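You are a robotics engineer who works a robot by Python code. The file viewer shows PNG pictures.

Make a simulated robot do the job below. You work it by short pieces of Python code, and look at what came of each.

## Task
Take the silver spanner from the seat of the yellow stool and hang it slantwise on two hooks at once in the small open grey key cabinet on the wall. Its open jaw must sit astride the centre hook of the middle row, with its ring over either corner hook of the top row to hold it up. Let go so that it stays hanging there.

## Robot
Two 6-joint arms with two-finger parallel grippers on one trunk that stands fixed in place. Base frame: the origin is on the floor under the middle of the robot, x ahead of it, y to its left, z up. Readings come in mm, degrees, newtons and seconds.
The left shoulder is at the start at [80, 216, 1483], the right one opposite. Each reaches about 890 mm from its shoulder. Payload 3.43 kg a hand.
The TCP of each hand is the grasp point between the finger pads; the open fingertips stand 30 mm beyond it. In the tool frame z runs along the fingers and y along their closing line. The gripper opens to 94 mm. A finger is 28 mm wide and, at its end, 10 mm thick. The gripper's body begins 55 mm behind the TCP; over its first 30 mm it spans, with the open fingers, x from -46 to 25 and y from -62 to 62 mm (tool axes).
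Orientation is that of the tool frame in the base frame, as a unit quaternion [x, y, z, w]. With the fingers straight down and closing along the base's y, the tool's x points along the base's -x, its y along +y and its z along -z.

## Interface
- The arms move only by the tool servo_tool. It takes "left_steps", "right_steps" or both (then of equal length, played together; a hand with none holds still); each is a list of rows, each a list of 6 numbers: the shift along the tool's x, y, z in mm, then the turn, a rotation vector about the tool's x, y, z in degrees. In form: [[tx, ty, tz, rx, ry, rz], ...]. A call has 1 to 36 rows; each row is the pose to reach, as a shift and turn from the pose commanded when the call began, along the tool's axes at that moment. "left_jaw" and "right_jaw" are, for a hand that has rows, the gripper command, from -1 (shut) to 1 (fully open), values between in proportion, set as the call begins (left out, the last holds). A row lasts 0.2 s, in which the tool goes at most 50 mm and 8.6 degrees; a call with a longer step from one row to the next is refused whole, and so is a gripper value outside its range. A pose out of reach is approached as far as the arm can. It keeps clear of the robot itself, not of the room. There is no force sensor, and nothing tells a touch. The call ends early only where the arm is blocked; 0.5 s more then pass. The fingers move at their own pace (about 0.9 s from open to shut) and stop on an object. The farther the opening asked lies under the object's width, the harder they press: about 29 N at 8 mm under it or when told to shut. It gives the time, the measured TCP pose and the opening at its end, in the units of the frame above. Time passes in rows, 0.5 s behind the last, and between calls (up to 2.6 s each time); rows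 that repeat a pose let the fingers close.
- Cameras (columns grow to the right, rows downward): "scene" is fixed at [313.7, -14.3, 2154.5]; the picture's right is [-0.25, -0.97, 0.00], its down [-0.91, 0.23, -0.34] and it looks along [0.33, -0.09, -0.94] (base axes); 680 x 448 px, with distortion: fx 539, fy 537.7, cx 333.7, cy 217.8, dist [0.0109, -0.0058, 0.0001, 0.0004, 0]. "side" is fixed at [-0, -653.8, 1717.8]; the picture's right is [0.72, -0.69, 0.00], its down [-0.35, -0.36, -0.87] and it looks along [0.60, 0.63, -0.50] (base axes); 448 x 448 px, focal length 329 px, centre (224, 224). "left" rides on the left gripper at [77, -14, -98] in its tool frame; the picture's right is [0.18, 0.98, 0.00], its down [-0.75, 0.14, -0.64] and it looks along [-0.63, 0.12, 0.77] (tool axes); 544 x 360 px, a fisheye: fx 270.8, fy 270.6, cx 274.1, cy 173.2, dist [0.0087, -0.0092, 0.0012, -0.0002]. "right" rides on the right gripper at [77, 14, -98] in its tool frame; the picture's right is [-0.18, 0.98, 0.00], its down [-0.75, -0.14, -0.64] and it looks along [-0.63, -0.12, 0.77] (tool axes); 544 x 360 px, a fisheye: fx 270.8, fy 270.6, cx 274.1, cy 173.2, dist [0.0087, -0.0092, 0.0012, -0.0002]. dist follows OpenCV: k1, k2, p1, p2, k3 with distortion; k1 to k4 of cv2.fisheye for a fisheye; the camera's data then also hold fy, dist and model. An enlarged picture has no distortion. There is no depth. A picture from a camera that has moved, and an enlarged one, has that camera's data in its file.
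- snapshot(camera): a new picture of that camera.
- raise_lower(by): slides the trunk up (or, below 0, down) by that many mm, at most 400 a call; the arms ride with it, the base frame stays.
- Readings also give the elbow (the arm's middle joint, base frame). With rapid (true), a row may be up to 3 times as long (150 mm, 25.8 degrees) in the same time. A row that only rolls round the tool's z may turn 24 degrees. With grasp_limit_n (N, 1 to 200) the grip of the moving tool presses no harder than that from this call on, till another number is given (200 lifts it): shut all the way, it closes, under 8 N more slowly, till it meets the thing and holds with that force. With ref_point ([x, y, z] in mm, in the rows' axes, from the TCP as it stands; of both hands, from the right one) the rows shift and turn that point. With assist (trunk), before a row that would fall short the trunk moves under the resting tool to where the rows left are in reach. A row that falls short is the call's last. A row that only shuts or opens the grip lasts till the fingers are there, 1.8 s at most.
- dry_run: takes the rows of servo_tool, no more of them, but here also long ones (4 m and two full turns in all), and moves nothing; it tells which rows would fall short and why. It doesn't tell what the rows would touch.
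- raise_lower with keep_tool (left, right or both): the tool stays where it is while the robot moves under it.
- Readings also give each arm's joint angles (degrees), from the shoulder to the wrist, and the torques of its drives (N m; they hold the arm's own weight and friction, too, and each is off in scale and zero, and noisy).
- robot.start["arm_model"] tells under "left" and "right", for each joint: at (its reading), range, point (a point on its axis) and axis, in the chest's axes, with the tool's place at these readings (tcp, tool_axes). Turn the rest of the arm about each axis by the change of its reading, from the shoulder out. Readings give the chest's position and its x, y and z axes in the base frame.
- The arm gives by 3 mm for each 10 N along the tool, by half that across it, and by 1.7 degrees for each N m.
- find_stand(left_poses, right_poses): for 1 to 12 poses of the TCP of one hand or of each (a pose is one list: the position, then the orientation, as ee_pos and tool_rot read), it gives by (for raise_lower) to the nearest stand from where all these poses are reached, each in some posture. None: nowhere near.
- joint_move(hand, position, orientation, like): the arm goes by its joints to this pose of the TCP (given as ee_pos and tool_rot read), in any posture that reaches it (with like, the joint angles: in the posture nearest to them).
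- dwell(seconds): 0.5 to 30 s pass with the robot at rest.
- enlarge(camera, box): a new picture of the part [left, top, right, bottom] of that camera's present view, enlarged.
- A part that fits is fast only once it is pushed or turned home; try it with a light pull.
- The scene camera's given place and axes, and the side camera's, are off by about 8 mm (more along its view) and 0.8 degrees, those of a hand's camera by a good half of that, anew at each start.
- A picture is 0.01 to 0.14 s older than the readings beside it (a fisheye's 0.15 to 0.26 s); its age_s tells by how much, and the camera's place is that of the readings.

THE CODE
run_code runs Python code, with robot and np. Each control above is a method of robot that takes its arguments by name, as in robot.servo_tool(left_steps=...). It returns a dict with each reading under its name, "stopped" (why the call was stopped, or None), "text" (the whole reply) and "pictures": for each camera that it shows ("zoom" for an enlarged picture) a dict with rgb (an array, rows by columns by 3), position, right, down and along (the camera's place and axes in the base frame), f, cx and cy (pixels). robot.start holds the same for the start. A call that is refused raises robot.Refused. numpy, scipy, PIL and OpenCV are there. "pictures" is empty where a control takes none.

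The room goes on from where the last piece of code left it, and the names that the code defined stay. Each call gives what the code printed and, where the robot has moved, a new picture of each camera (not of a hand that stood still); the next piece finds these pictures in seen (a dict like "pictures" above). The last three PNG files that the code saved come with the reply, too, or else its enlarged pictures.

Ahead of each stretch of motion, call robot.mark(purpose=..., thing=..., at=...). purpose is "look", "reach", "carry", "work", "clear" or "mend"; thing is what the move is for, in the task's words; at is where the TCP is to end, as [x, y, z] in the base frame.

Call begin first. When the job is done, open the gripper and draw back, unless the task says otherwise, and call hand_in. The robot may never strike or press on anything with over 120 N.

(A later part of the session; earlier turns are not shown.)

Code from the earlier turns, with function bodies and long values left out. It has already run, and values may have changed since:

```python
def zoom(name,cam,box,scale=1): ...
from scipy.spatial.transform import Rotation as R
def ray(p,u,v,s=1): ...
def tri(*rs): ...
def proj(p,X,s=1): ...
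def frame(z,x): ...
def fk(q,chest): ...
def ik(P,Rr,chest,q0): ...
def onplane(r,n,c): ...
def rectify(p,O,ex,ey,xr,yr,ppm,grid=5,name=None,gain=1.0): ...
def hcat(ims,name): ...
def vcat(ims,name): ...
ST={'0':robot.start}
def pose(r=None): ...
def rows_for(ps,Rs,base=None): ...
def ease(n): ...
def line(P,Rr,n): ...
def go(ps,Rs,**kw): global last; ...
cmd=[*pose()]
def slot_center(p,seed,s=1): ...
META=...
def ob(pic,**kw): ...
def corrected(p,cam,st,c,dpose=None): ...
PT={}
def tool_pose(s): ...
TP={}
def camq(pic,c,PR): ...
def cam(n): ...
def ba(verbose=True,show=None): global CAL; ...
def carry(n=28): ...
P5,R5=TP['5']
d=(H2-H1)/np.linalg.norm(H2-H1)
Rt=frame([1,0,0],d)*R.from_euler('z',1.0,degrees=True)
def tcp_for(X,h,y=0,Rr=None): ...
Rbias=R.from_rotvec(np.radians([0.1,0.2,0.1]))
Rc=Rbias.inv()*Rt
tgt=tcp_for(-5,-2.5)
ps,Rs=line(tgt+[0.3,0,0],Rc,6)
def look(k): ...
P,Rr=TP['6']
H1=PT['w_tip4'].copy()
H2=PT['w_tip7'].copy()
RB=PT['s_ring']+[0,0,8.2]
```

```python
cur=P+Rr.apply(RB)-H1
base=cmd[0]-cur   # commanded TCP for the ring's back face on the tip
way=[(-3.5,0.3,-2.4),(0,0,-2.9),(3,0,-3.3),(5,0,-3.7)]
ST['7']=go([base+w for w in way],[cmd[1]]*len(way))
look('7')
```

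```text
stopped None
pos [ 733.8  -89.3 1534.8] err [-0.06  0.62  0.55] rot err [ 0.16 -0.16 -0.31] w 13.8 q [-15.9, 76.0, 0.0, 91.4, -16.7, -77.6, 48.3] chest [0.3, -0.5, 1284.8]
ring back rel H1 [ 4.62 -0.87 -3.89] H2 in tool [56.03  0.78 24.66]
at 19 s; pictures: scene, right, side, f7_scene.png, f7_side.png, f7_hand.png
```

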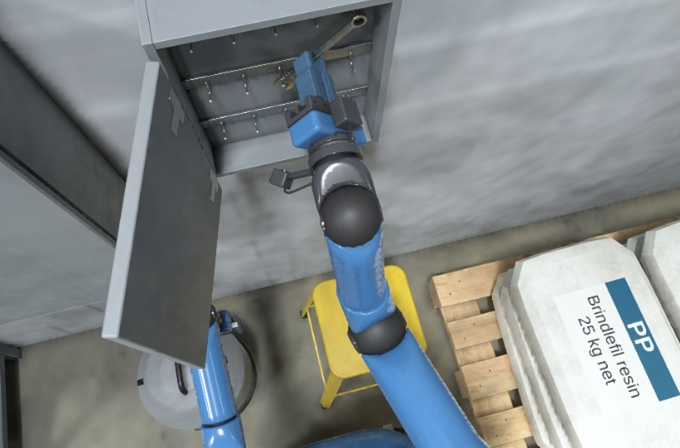

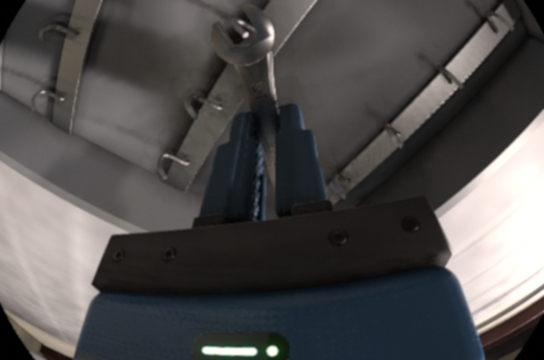

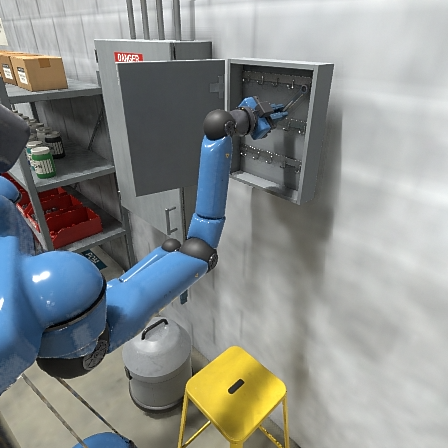

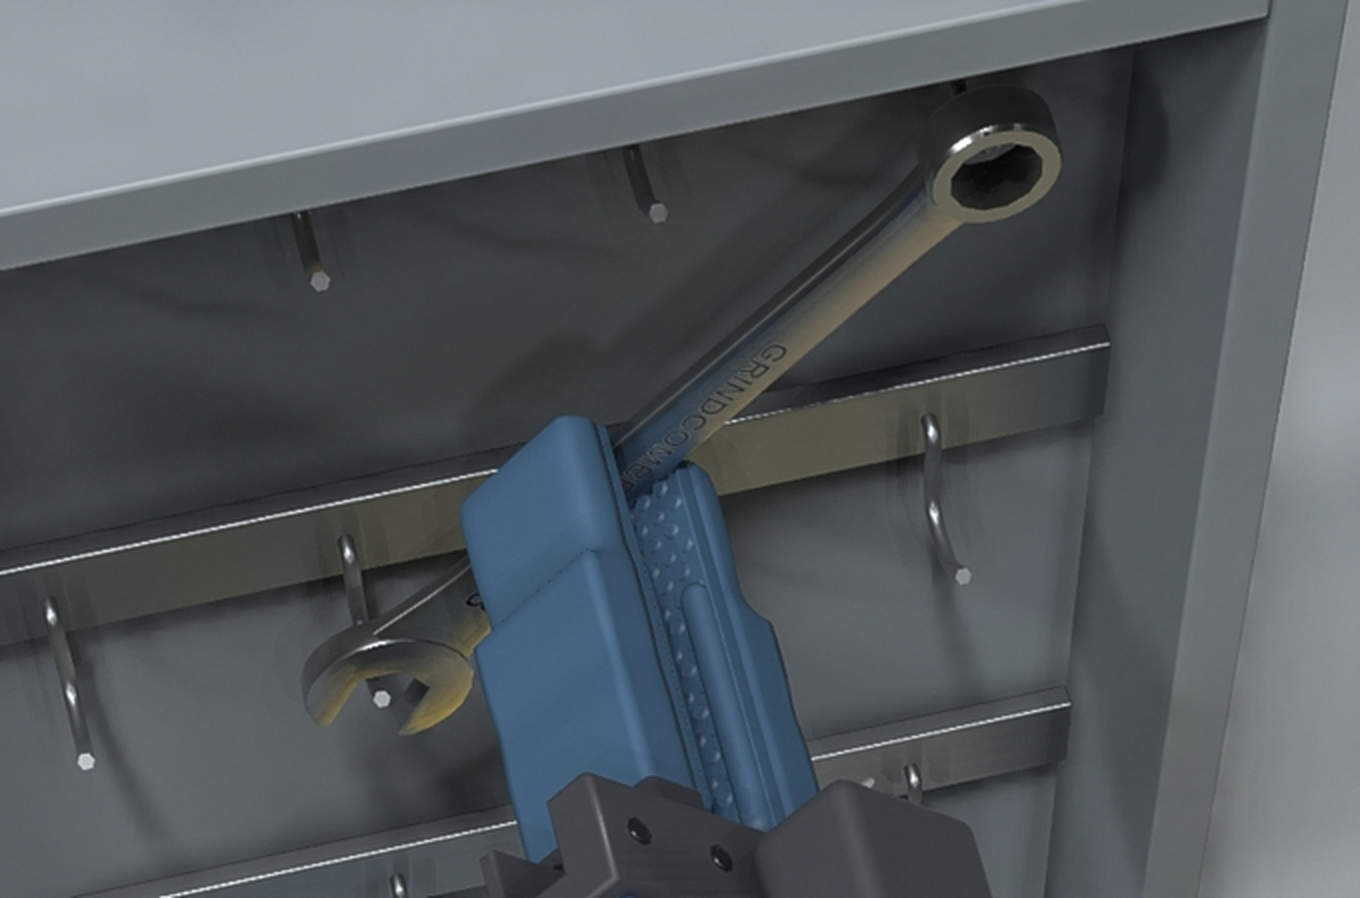

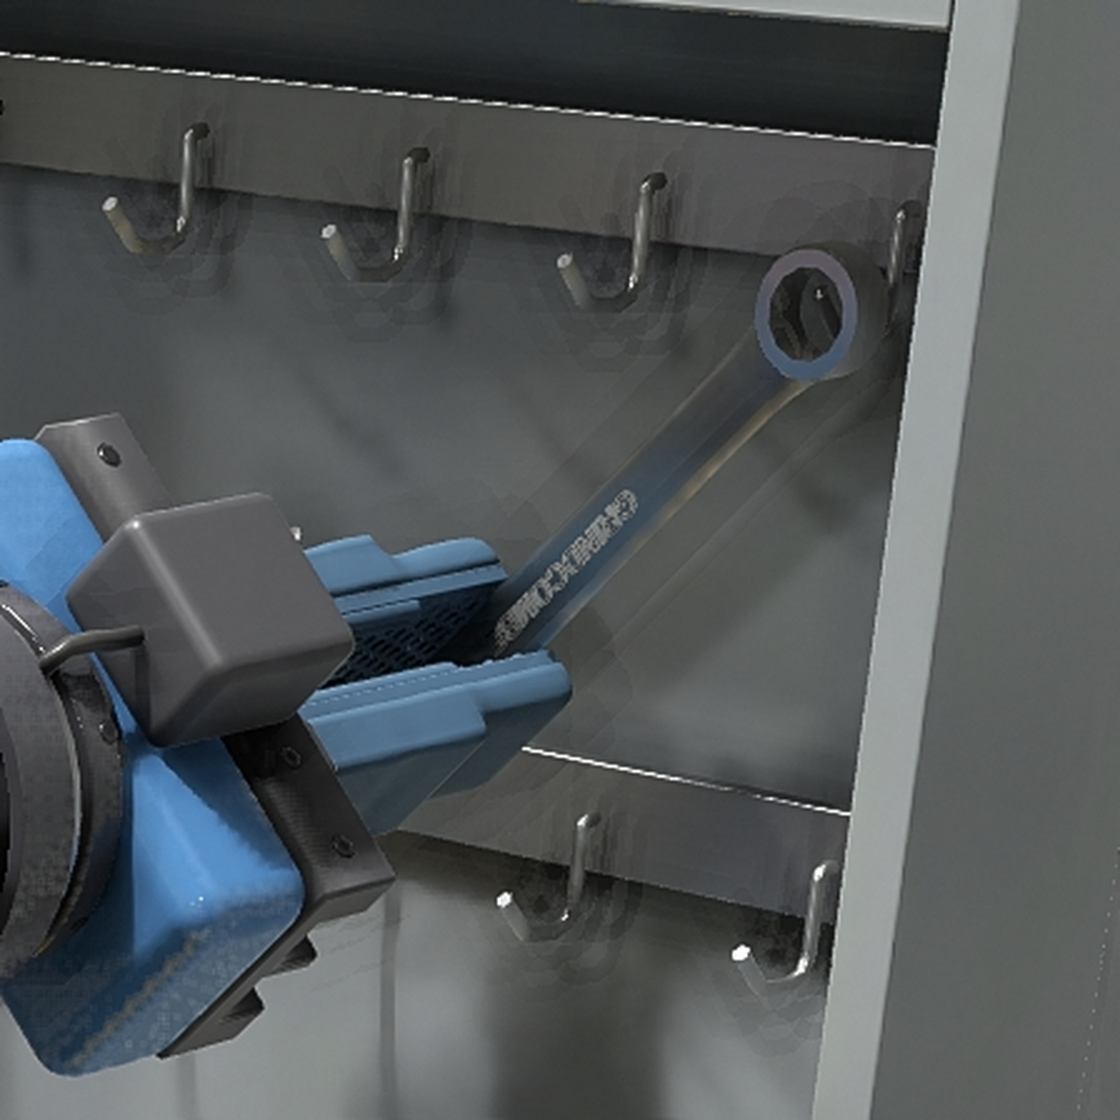

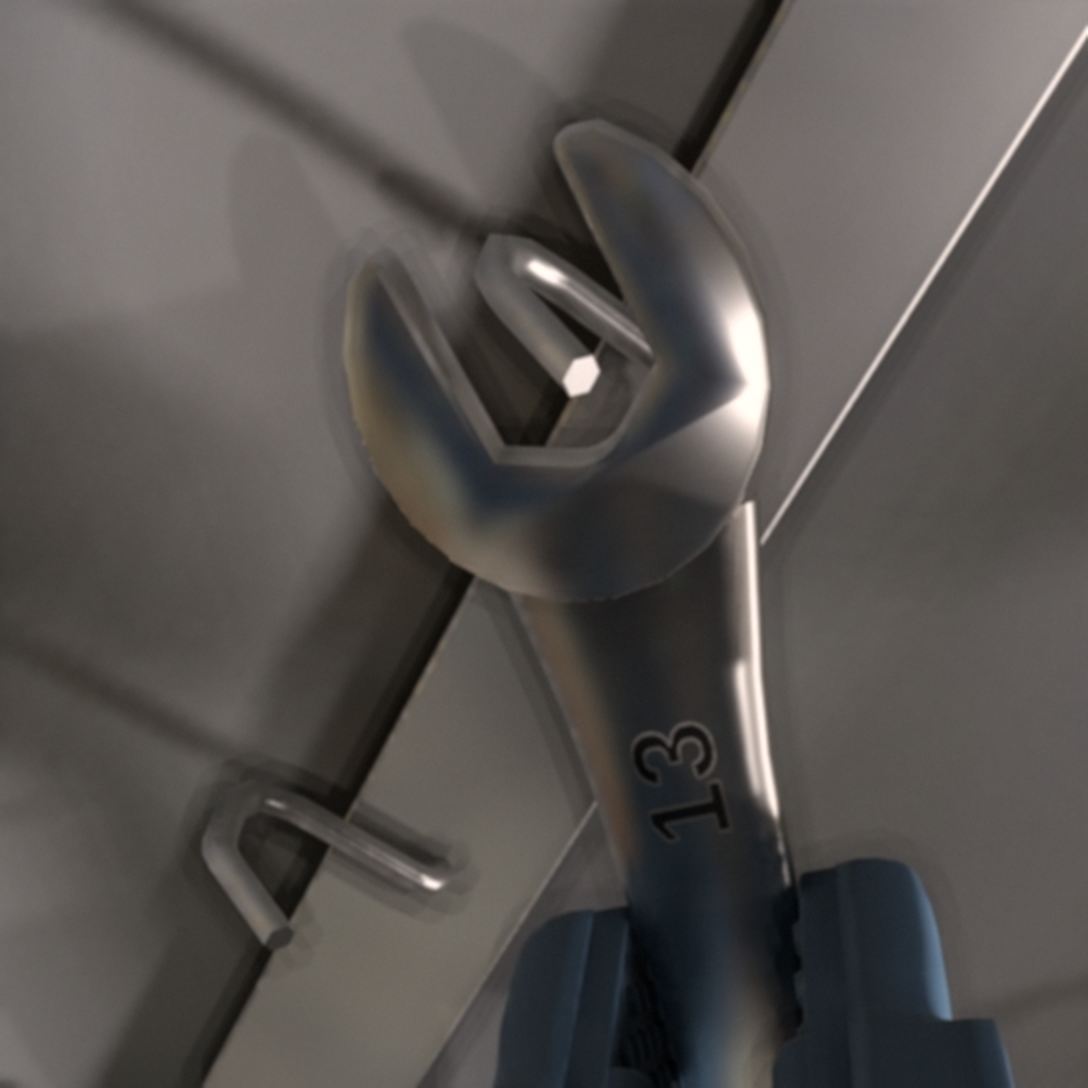

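```python
def ringfront(k,a,b): return tri(ray(cam('f%s_scene'%k),*a,2),ray(cam('f%s_side'%k),*b,2.5))[0]-H1
cur=ringfront('7',(996,176),(806,315))+[8.2,0,0];print(cur)
base=cmd[0]-cur
way=[(8,0,-4.4),(11,0,-5.7),(14,0,-7.6),(16.3,0,-9.6),(17,0,-11.3)]
ST['8']=go([base+w for w in way],[cmd[1]]*len(way))
look('8')
```

```text
[ 4.83 -0.09 -3.28]
stopped None
pos [ 745.8  -89.1 1526.5] err [-0.23  0.73  0.27] rot err [ 0.16 -0.22 -0.16] w 13.8 q [-15.5, 75.4, 0.0, 89.8, -16.4, -75.4, 48.8] chest [0.3, -0.5, 1284.8]
ring back rel H1 [ 16.55  -1.28 -11.94] H2 in tool [50.5   6.75 12.84]
at 20 s; pictures: scene, right, side, f8_scene.png, f8_side.png, f8_hand.png
```

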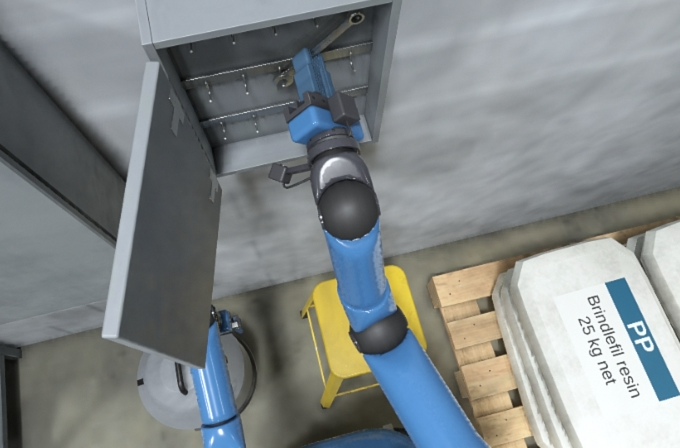

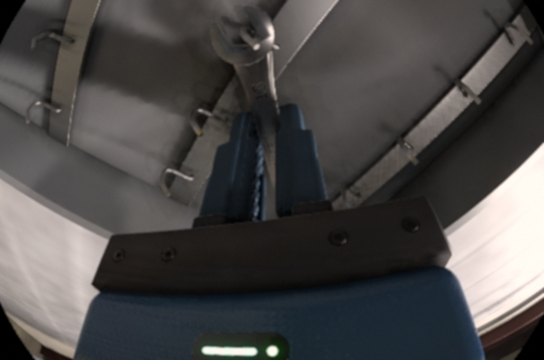

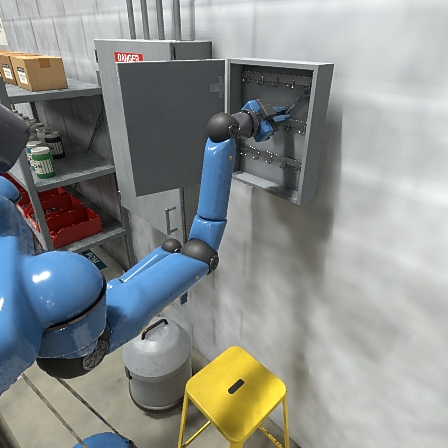

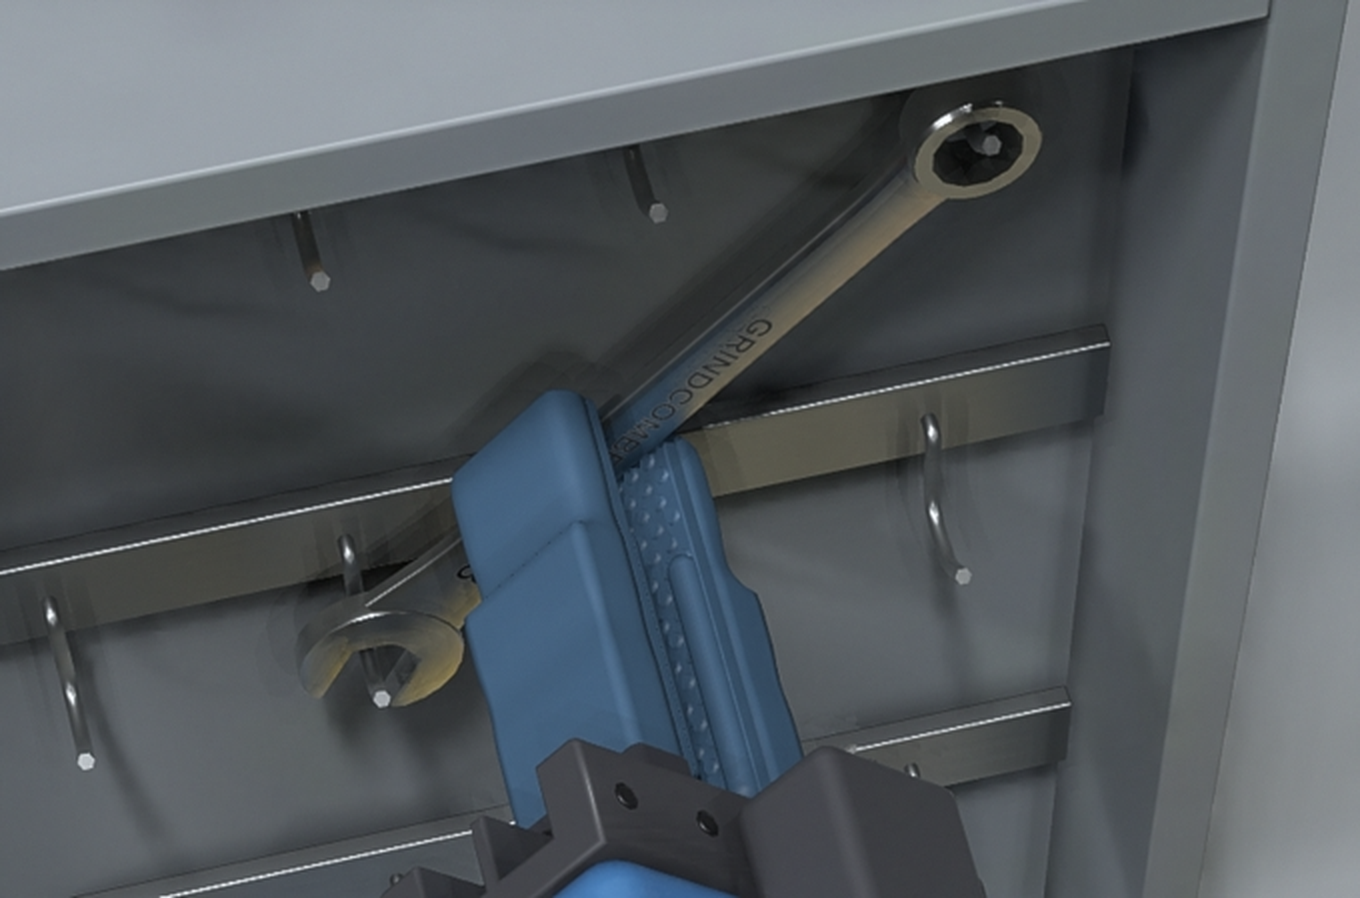

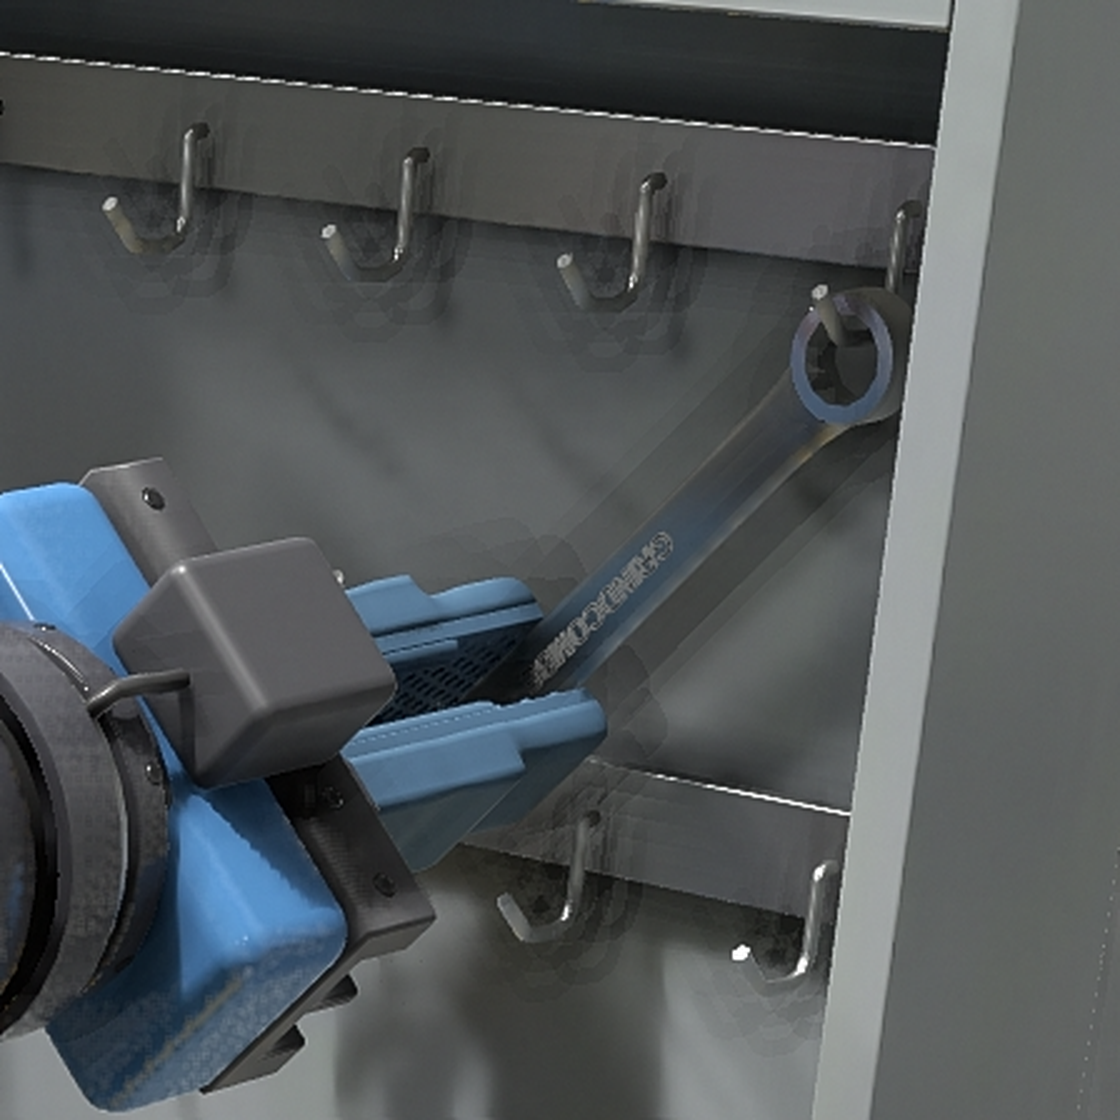

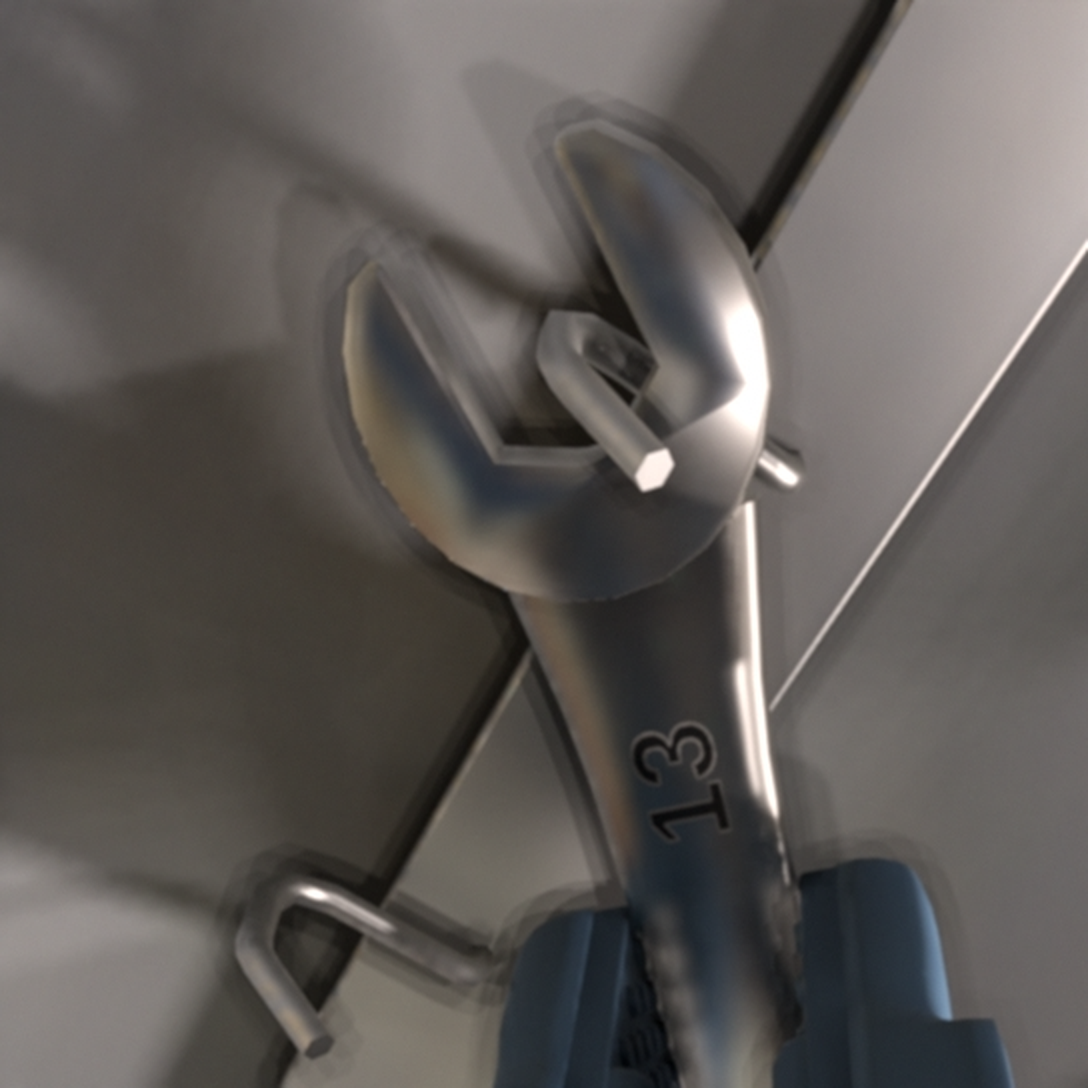

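```python
print(ringfront('8',(978,153),(842,361))+[8.2,0,0])
ps,Rs=line(cmd[0]+[0,-0.2,-1.9],cmd[1],2)
go(ps,Rs)
robot.mark(purpose='clear',thing='silver spanner',at=[620,-90,1525])
ST['9']=go([cmd[0]],[cmd[1]],right_jaw=2*24/94-1)
look('9')
```

```text
[ 16.4   -0.69 -11.53]
stopped None
pos [ 745.6  -88.8 1526.5] err [-0.43  1.23  2.17] rot err [-0.35 -0.22 -0.16] w 13.8 q [-15.5, 75.1, 0.0, 90.0, -16.3, -75.2, 48.5] chest [-0.2, -0.6, 1284.9]
stopped None
pos [ 746.8  -89.5 1523.4] err [ 0.77  0.53 -0.93] rot err [ 0.01 -0.01 -0.25] w 23.5 q [-15.5, 75.1, 0.0, 90.0, -16.3, -75.4, 48.8] chest [0.2, -0.4, 1284.8]
ring back rel H1 [ 16.97  -1.33 -14.58] H2 in tool [48.68  8.97 12.78]
at 22 s; pictures: scene, right, side, f9_scene.png, f9_side.png, f9_hand.png
```

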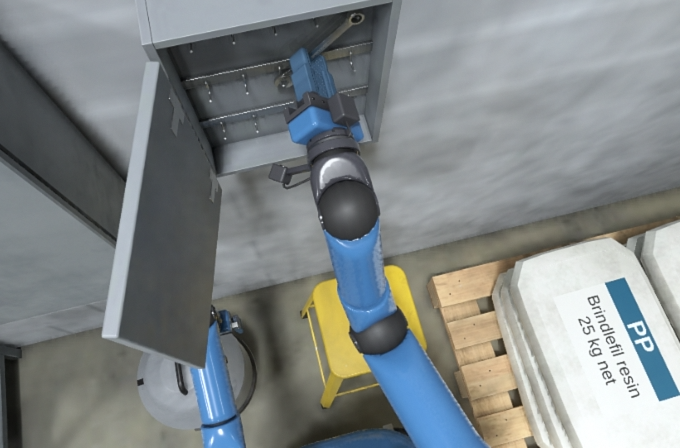

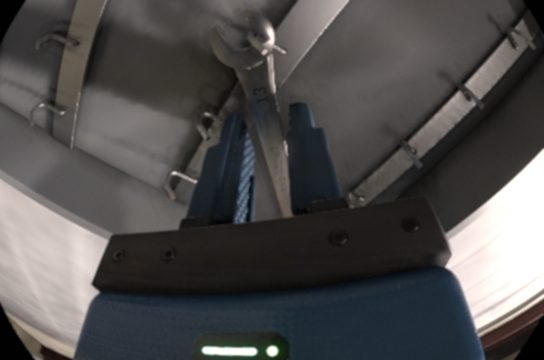

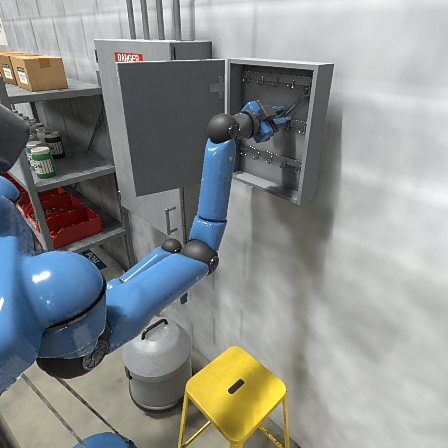

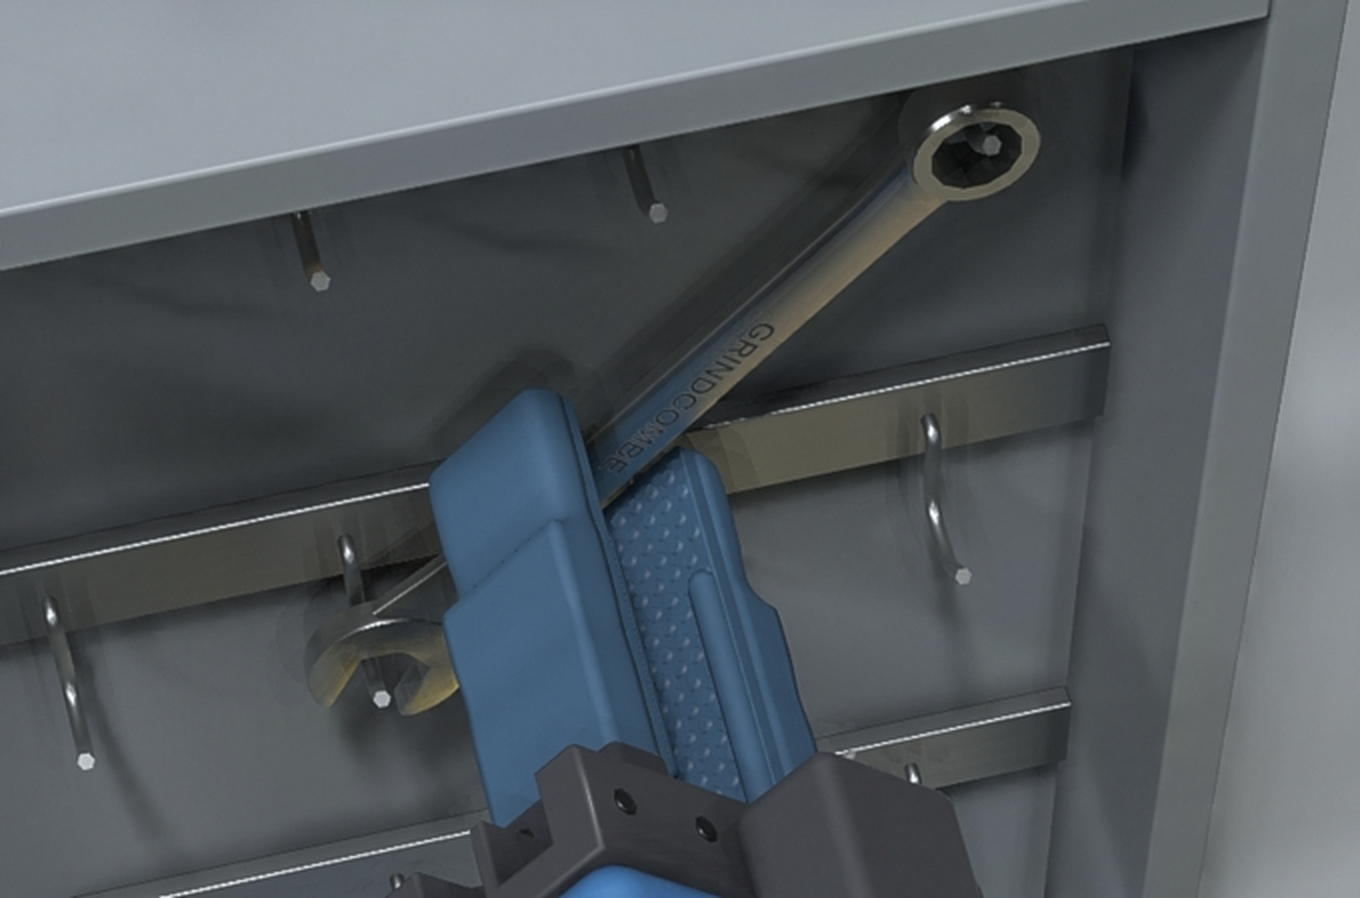

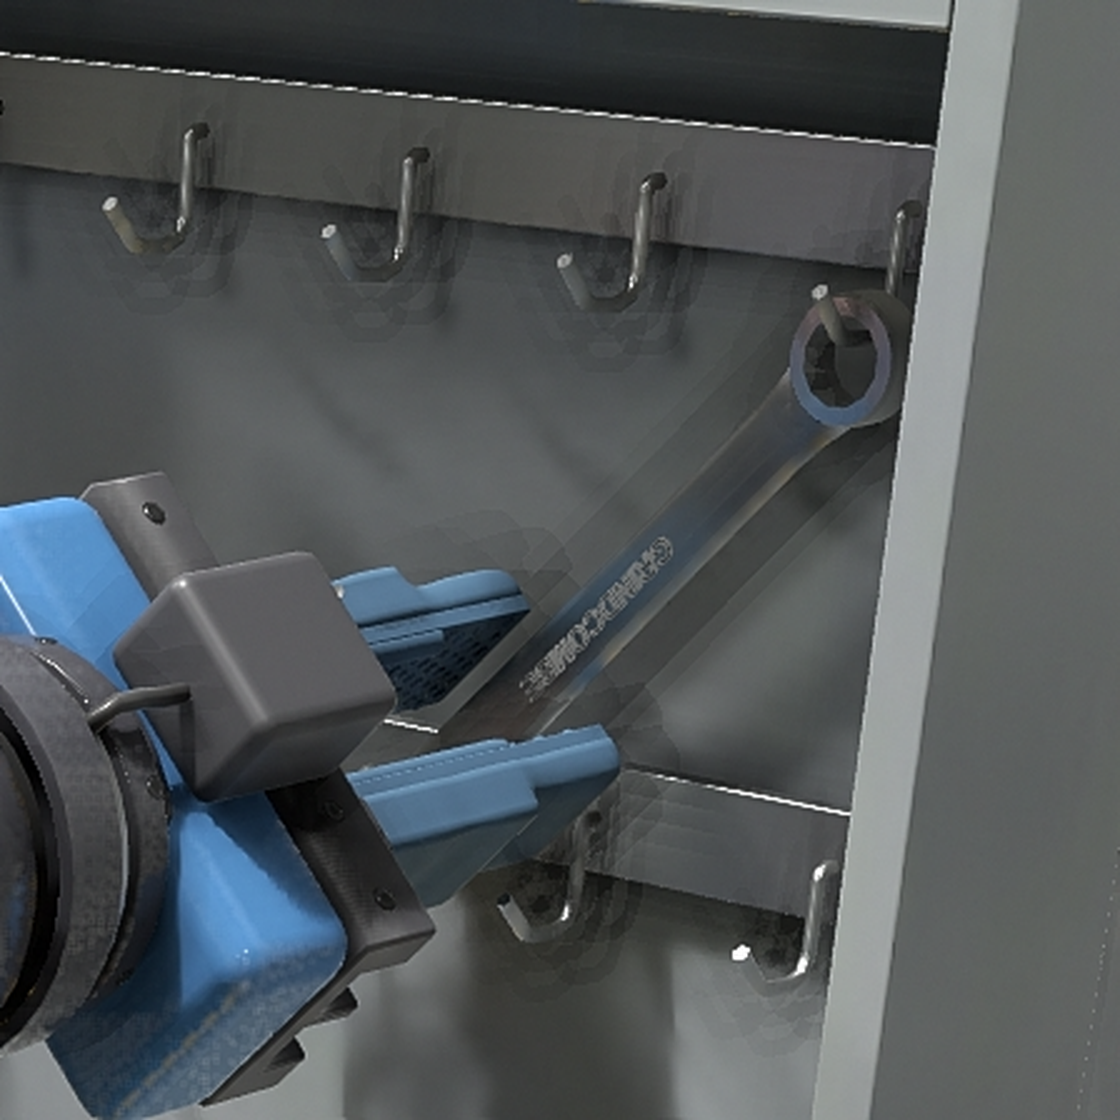

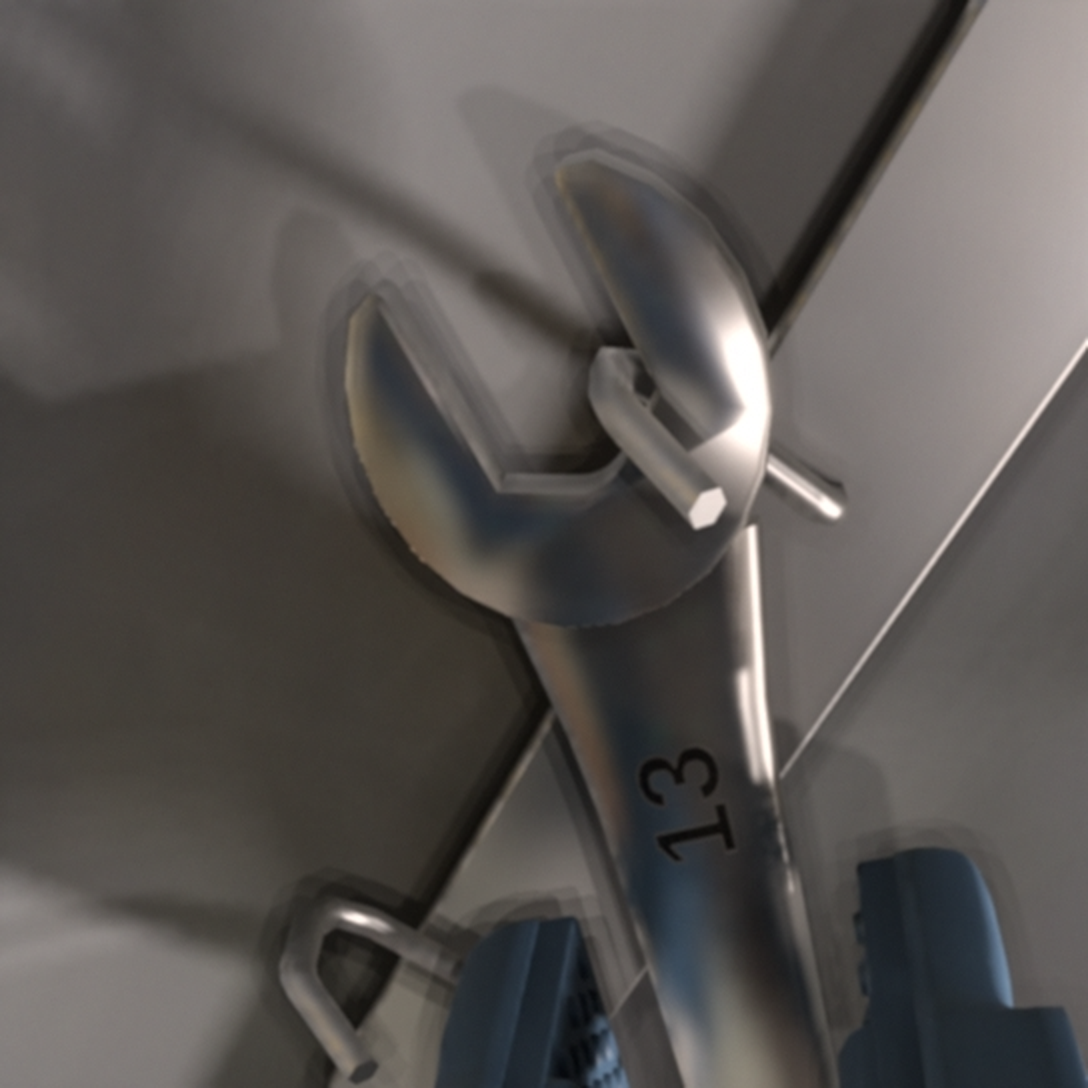

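```python
p0=cmd[0].copy()
go([p0+[-d,0,0] for d in (4,14,30,50)],[cmd[1]]*4)
ST['10']=go([p0+[-d,-e,-f] for d,e,f in ((75,2,2),(100,6,6),(122,10,10),(136,13,13),(140,14,14))],[cmd[1]]*5,right_jaw=1)
zoom('end_scene','scene',[260,0,380,110],2);zoom('end_side','side',[240,66,320,146],2.5);zoom('end_hand','right',[190,0,350,150],2)
```

```text
stopped None
pos [ 695.5  -89.7 1523.2] err [-0.53  0.33 -1.13] rot err [ 0.01 -0.01 -0.25] w 23.5 q [-17.1, 72.7, 0.0, 100.8, -17.5, -83.6, 46.6] chest [-0.2, -0.4, 1284.8]
stopped None
pos [ 605.5 -103.6 1510.9] err [-0.53  0.43  0.57] rot err [ 0.08 -0.25 -0.08] w 93.8 q [-19.4, 69.1, 0.0, 119.8, -19.8, -97.9, 41.6] chest [0.1, -0.4, 1284.8]
at 25 s; pictures: scene, right, side, end_scene.png, end_side.png, end_hand.png
```

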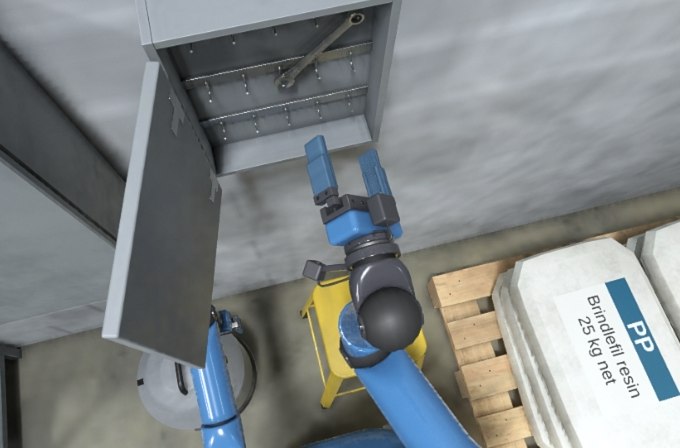

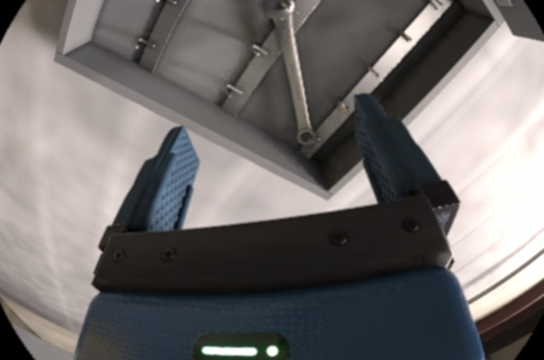

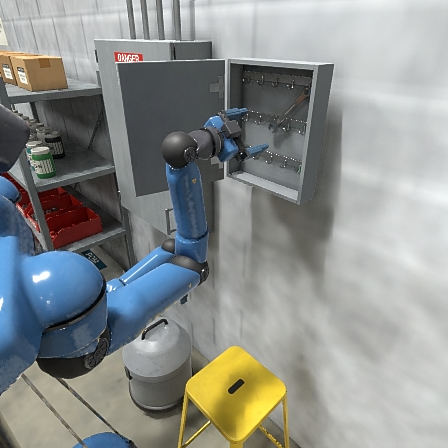

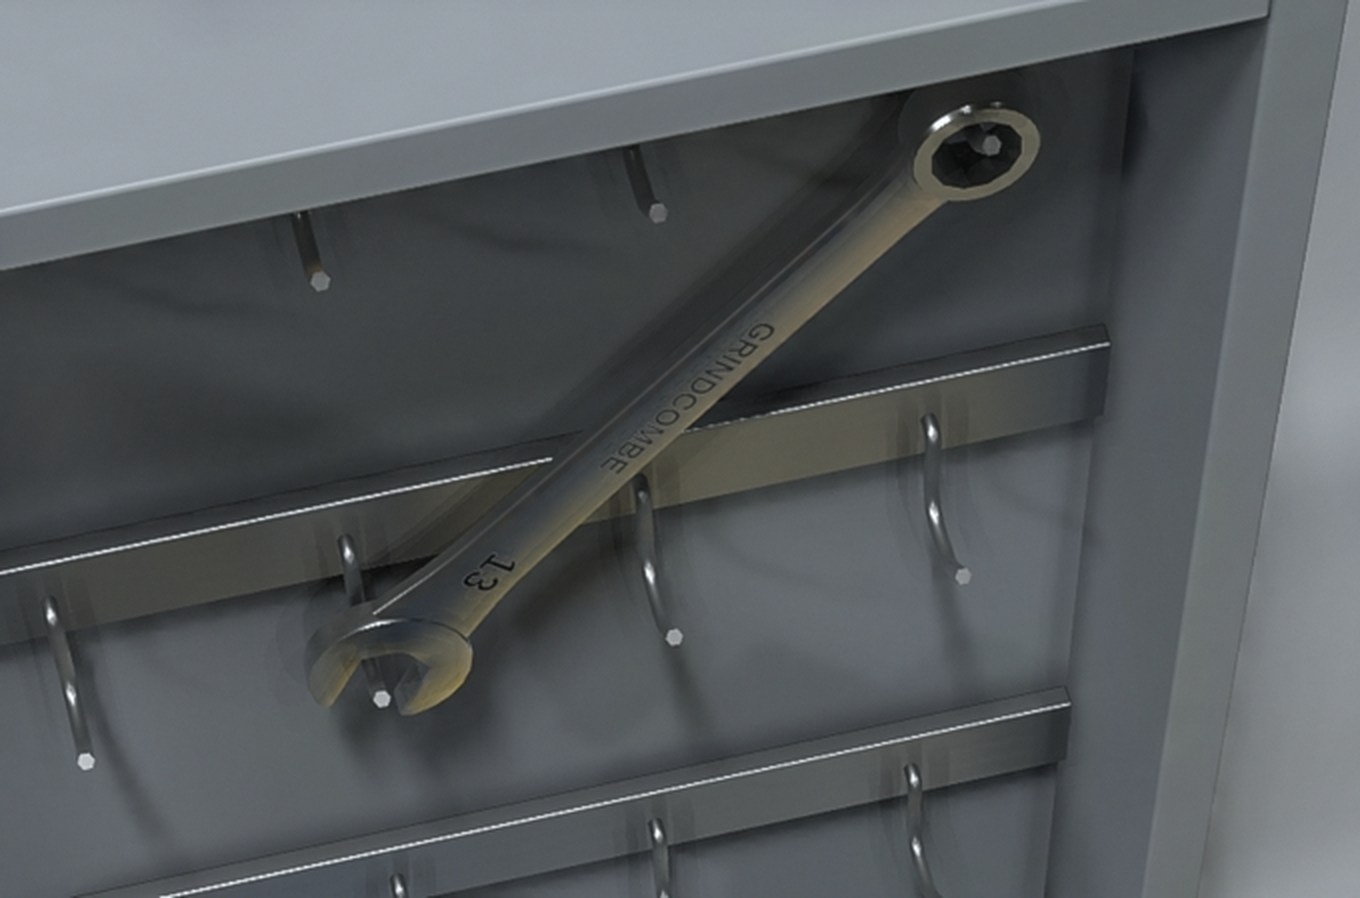

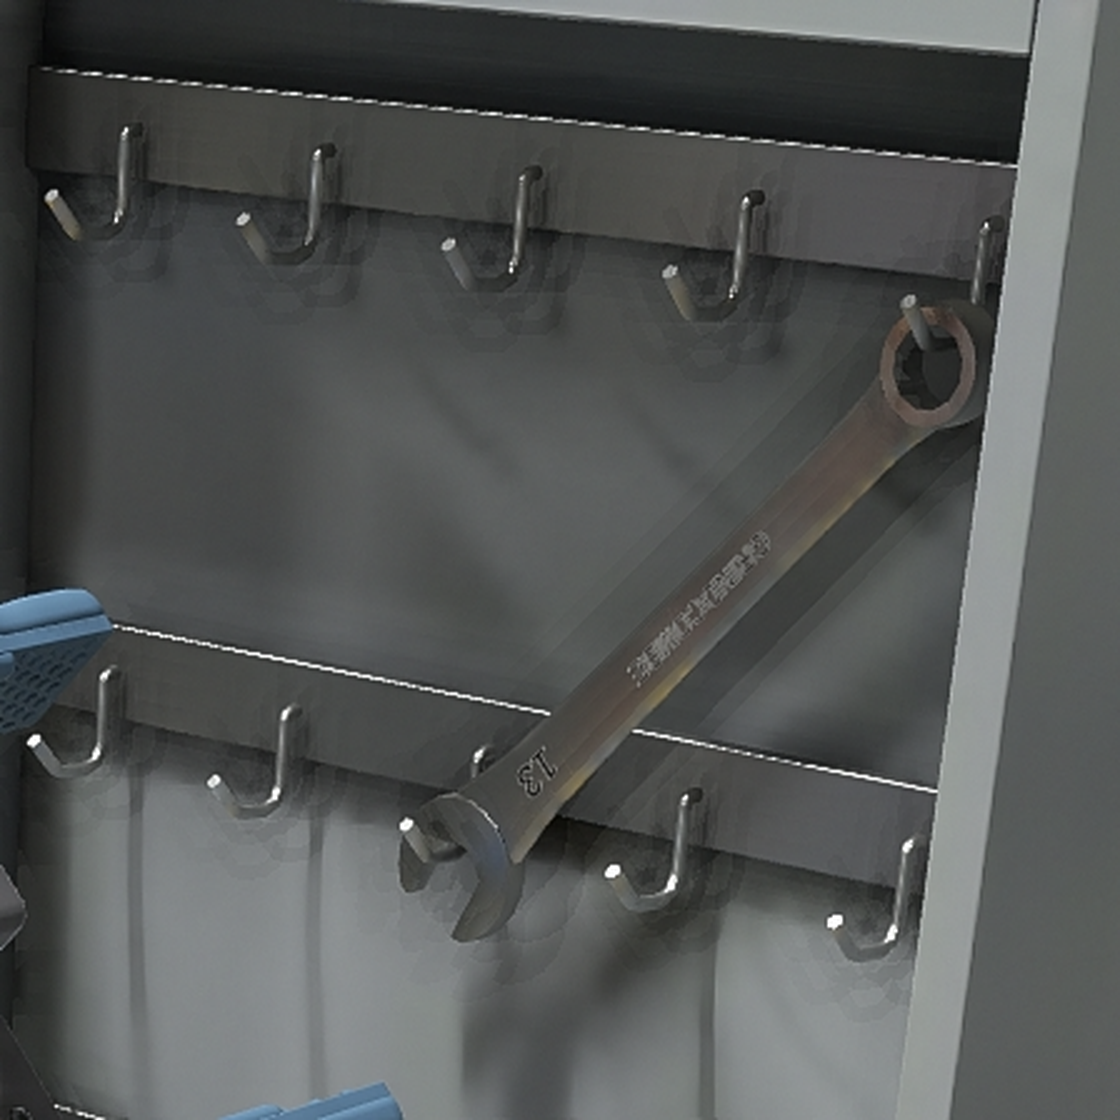

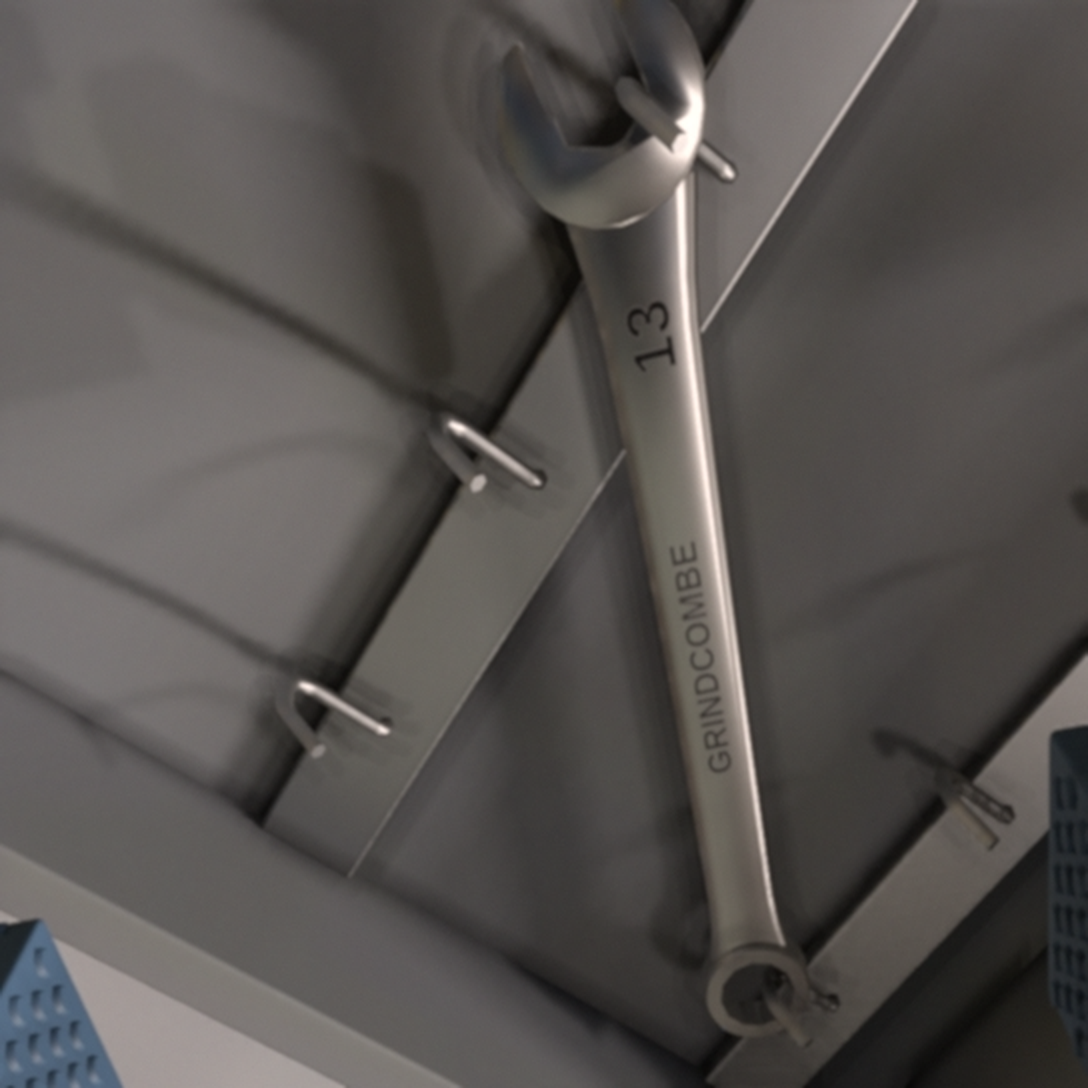

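Request:
hand_in()

```text
Handed in.
```

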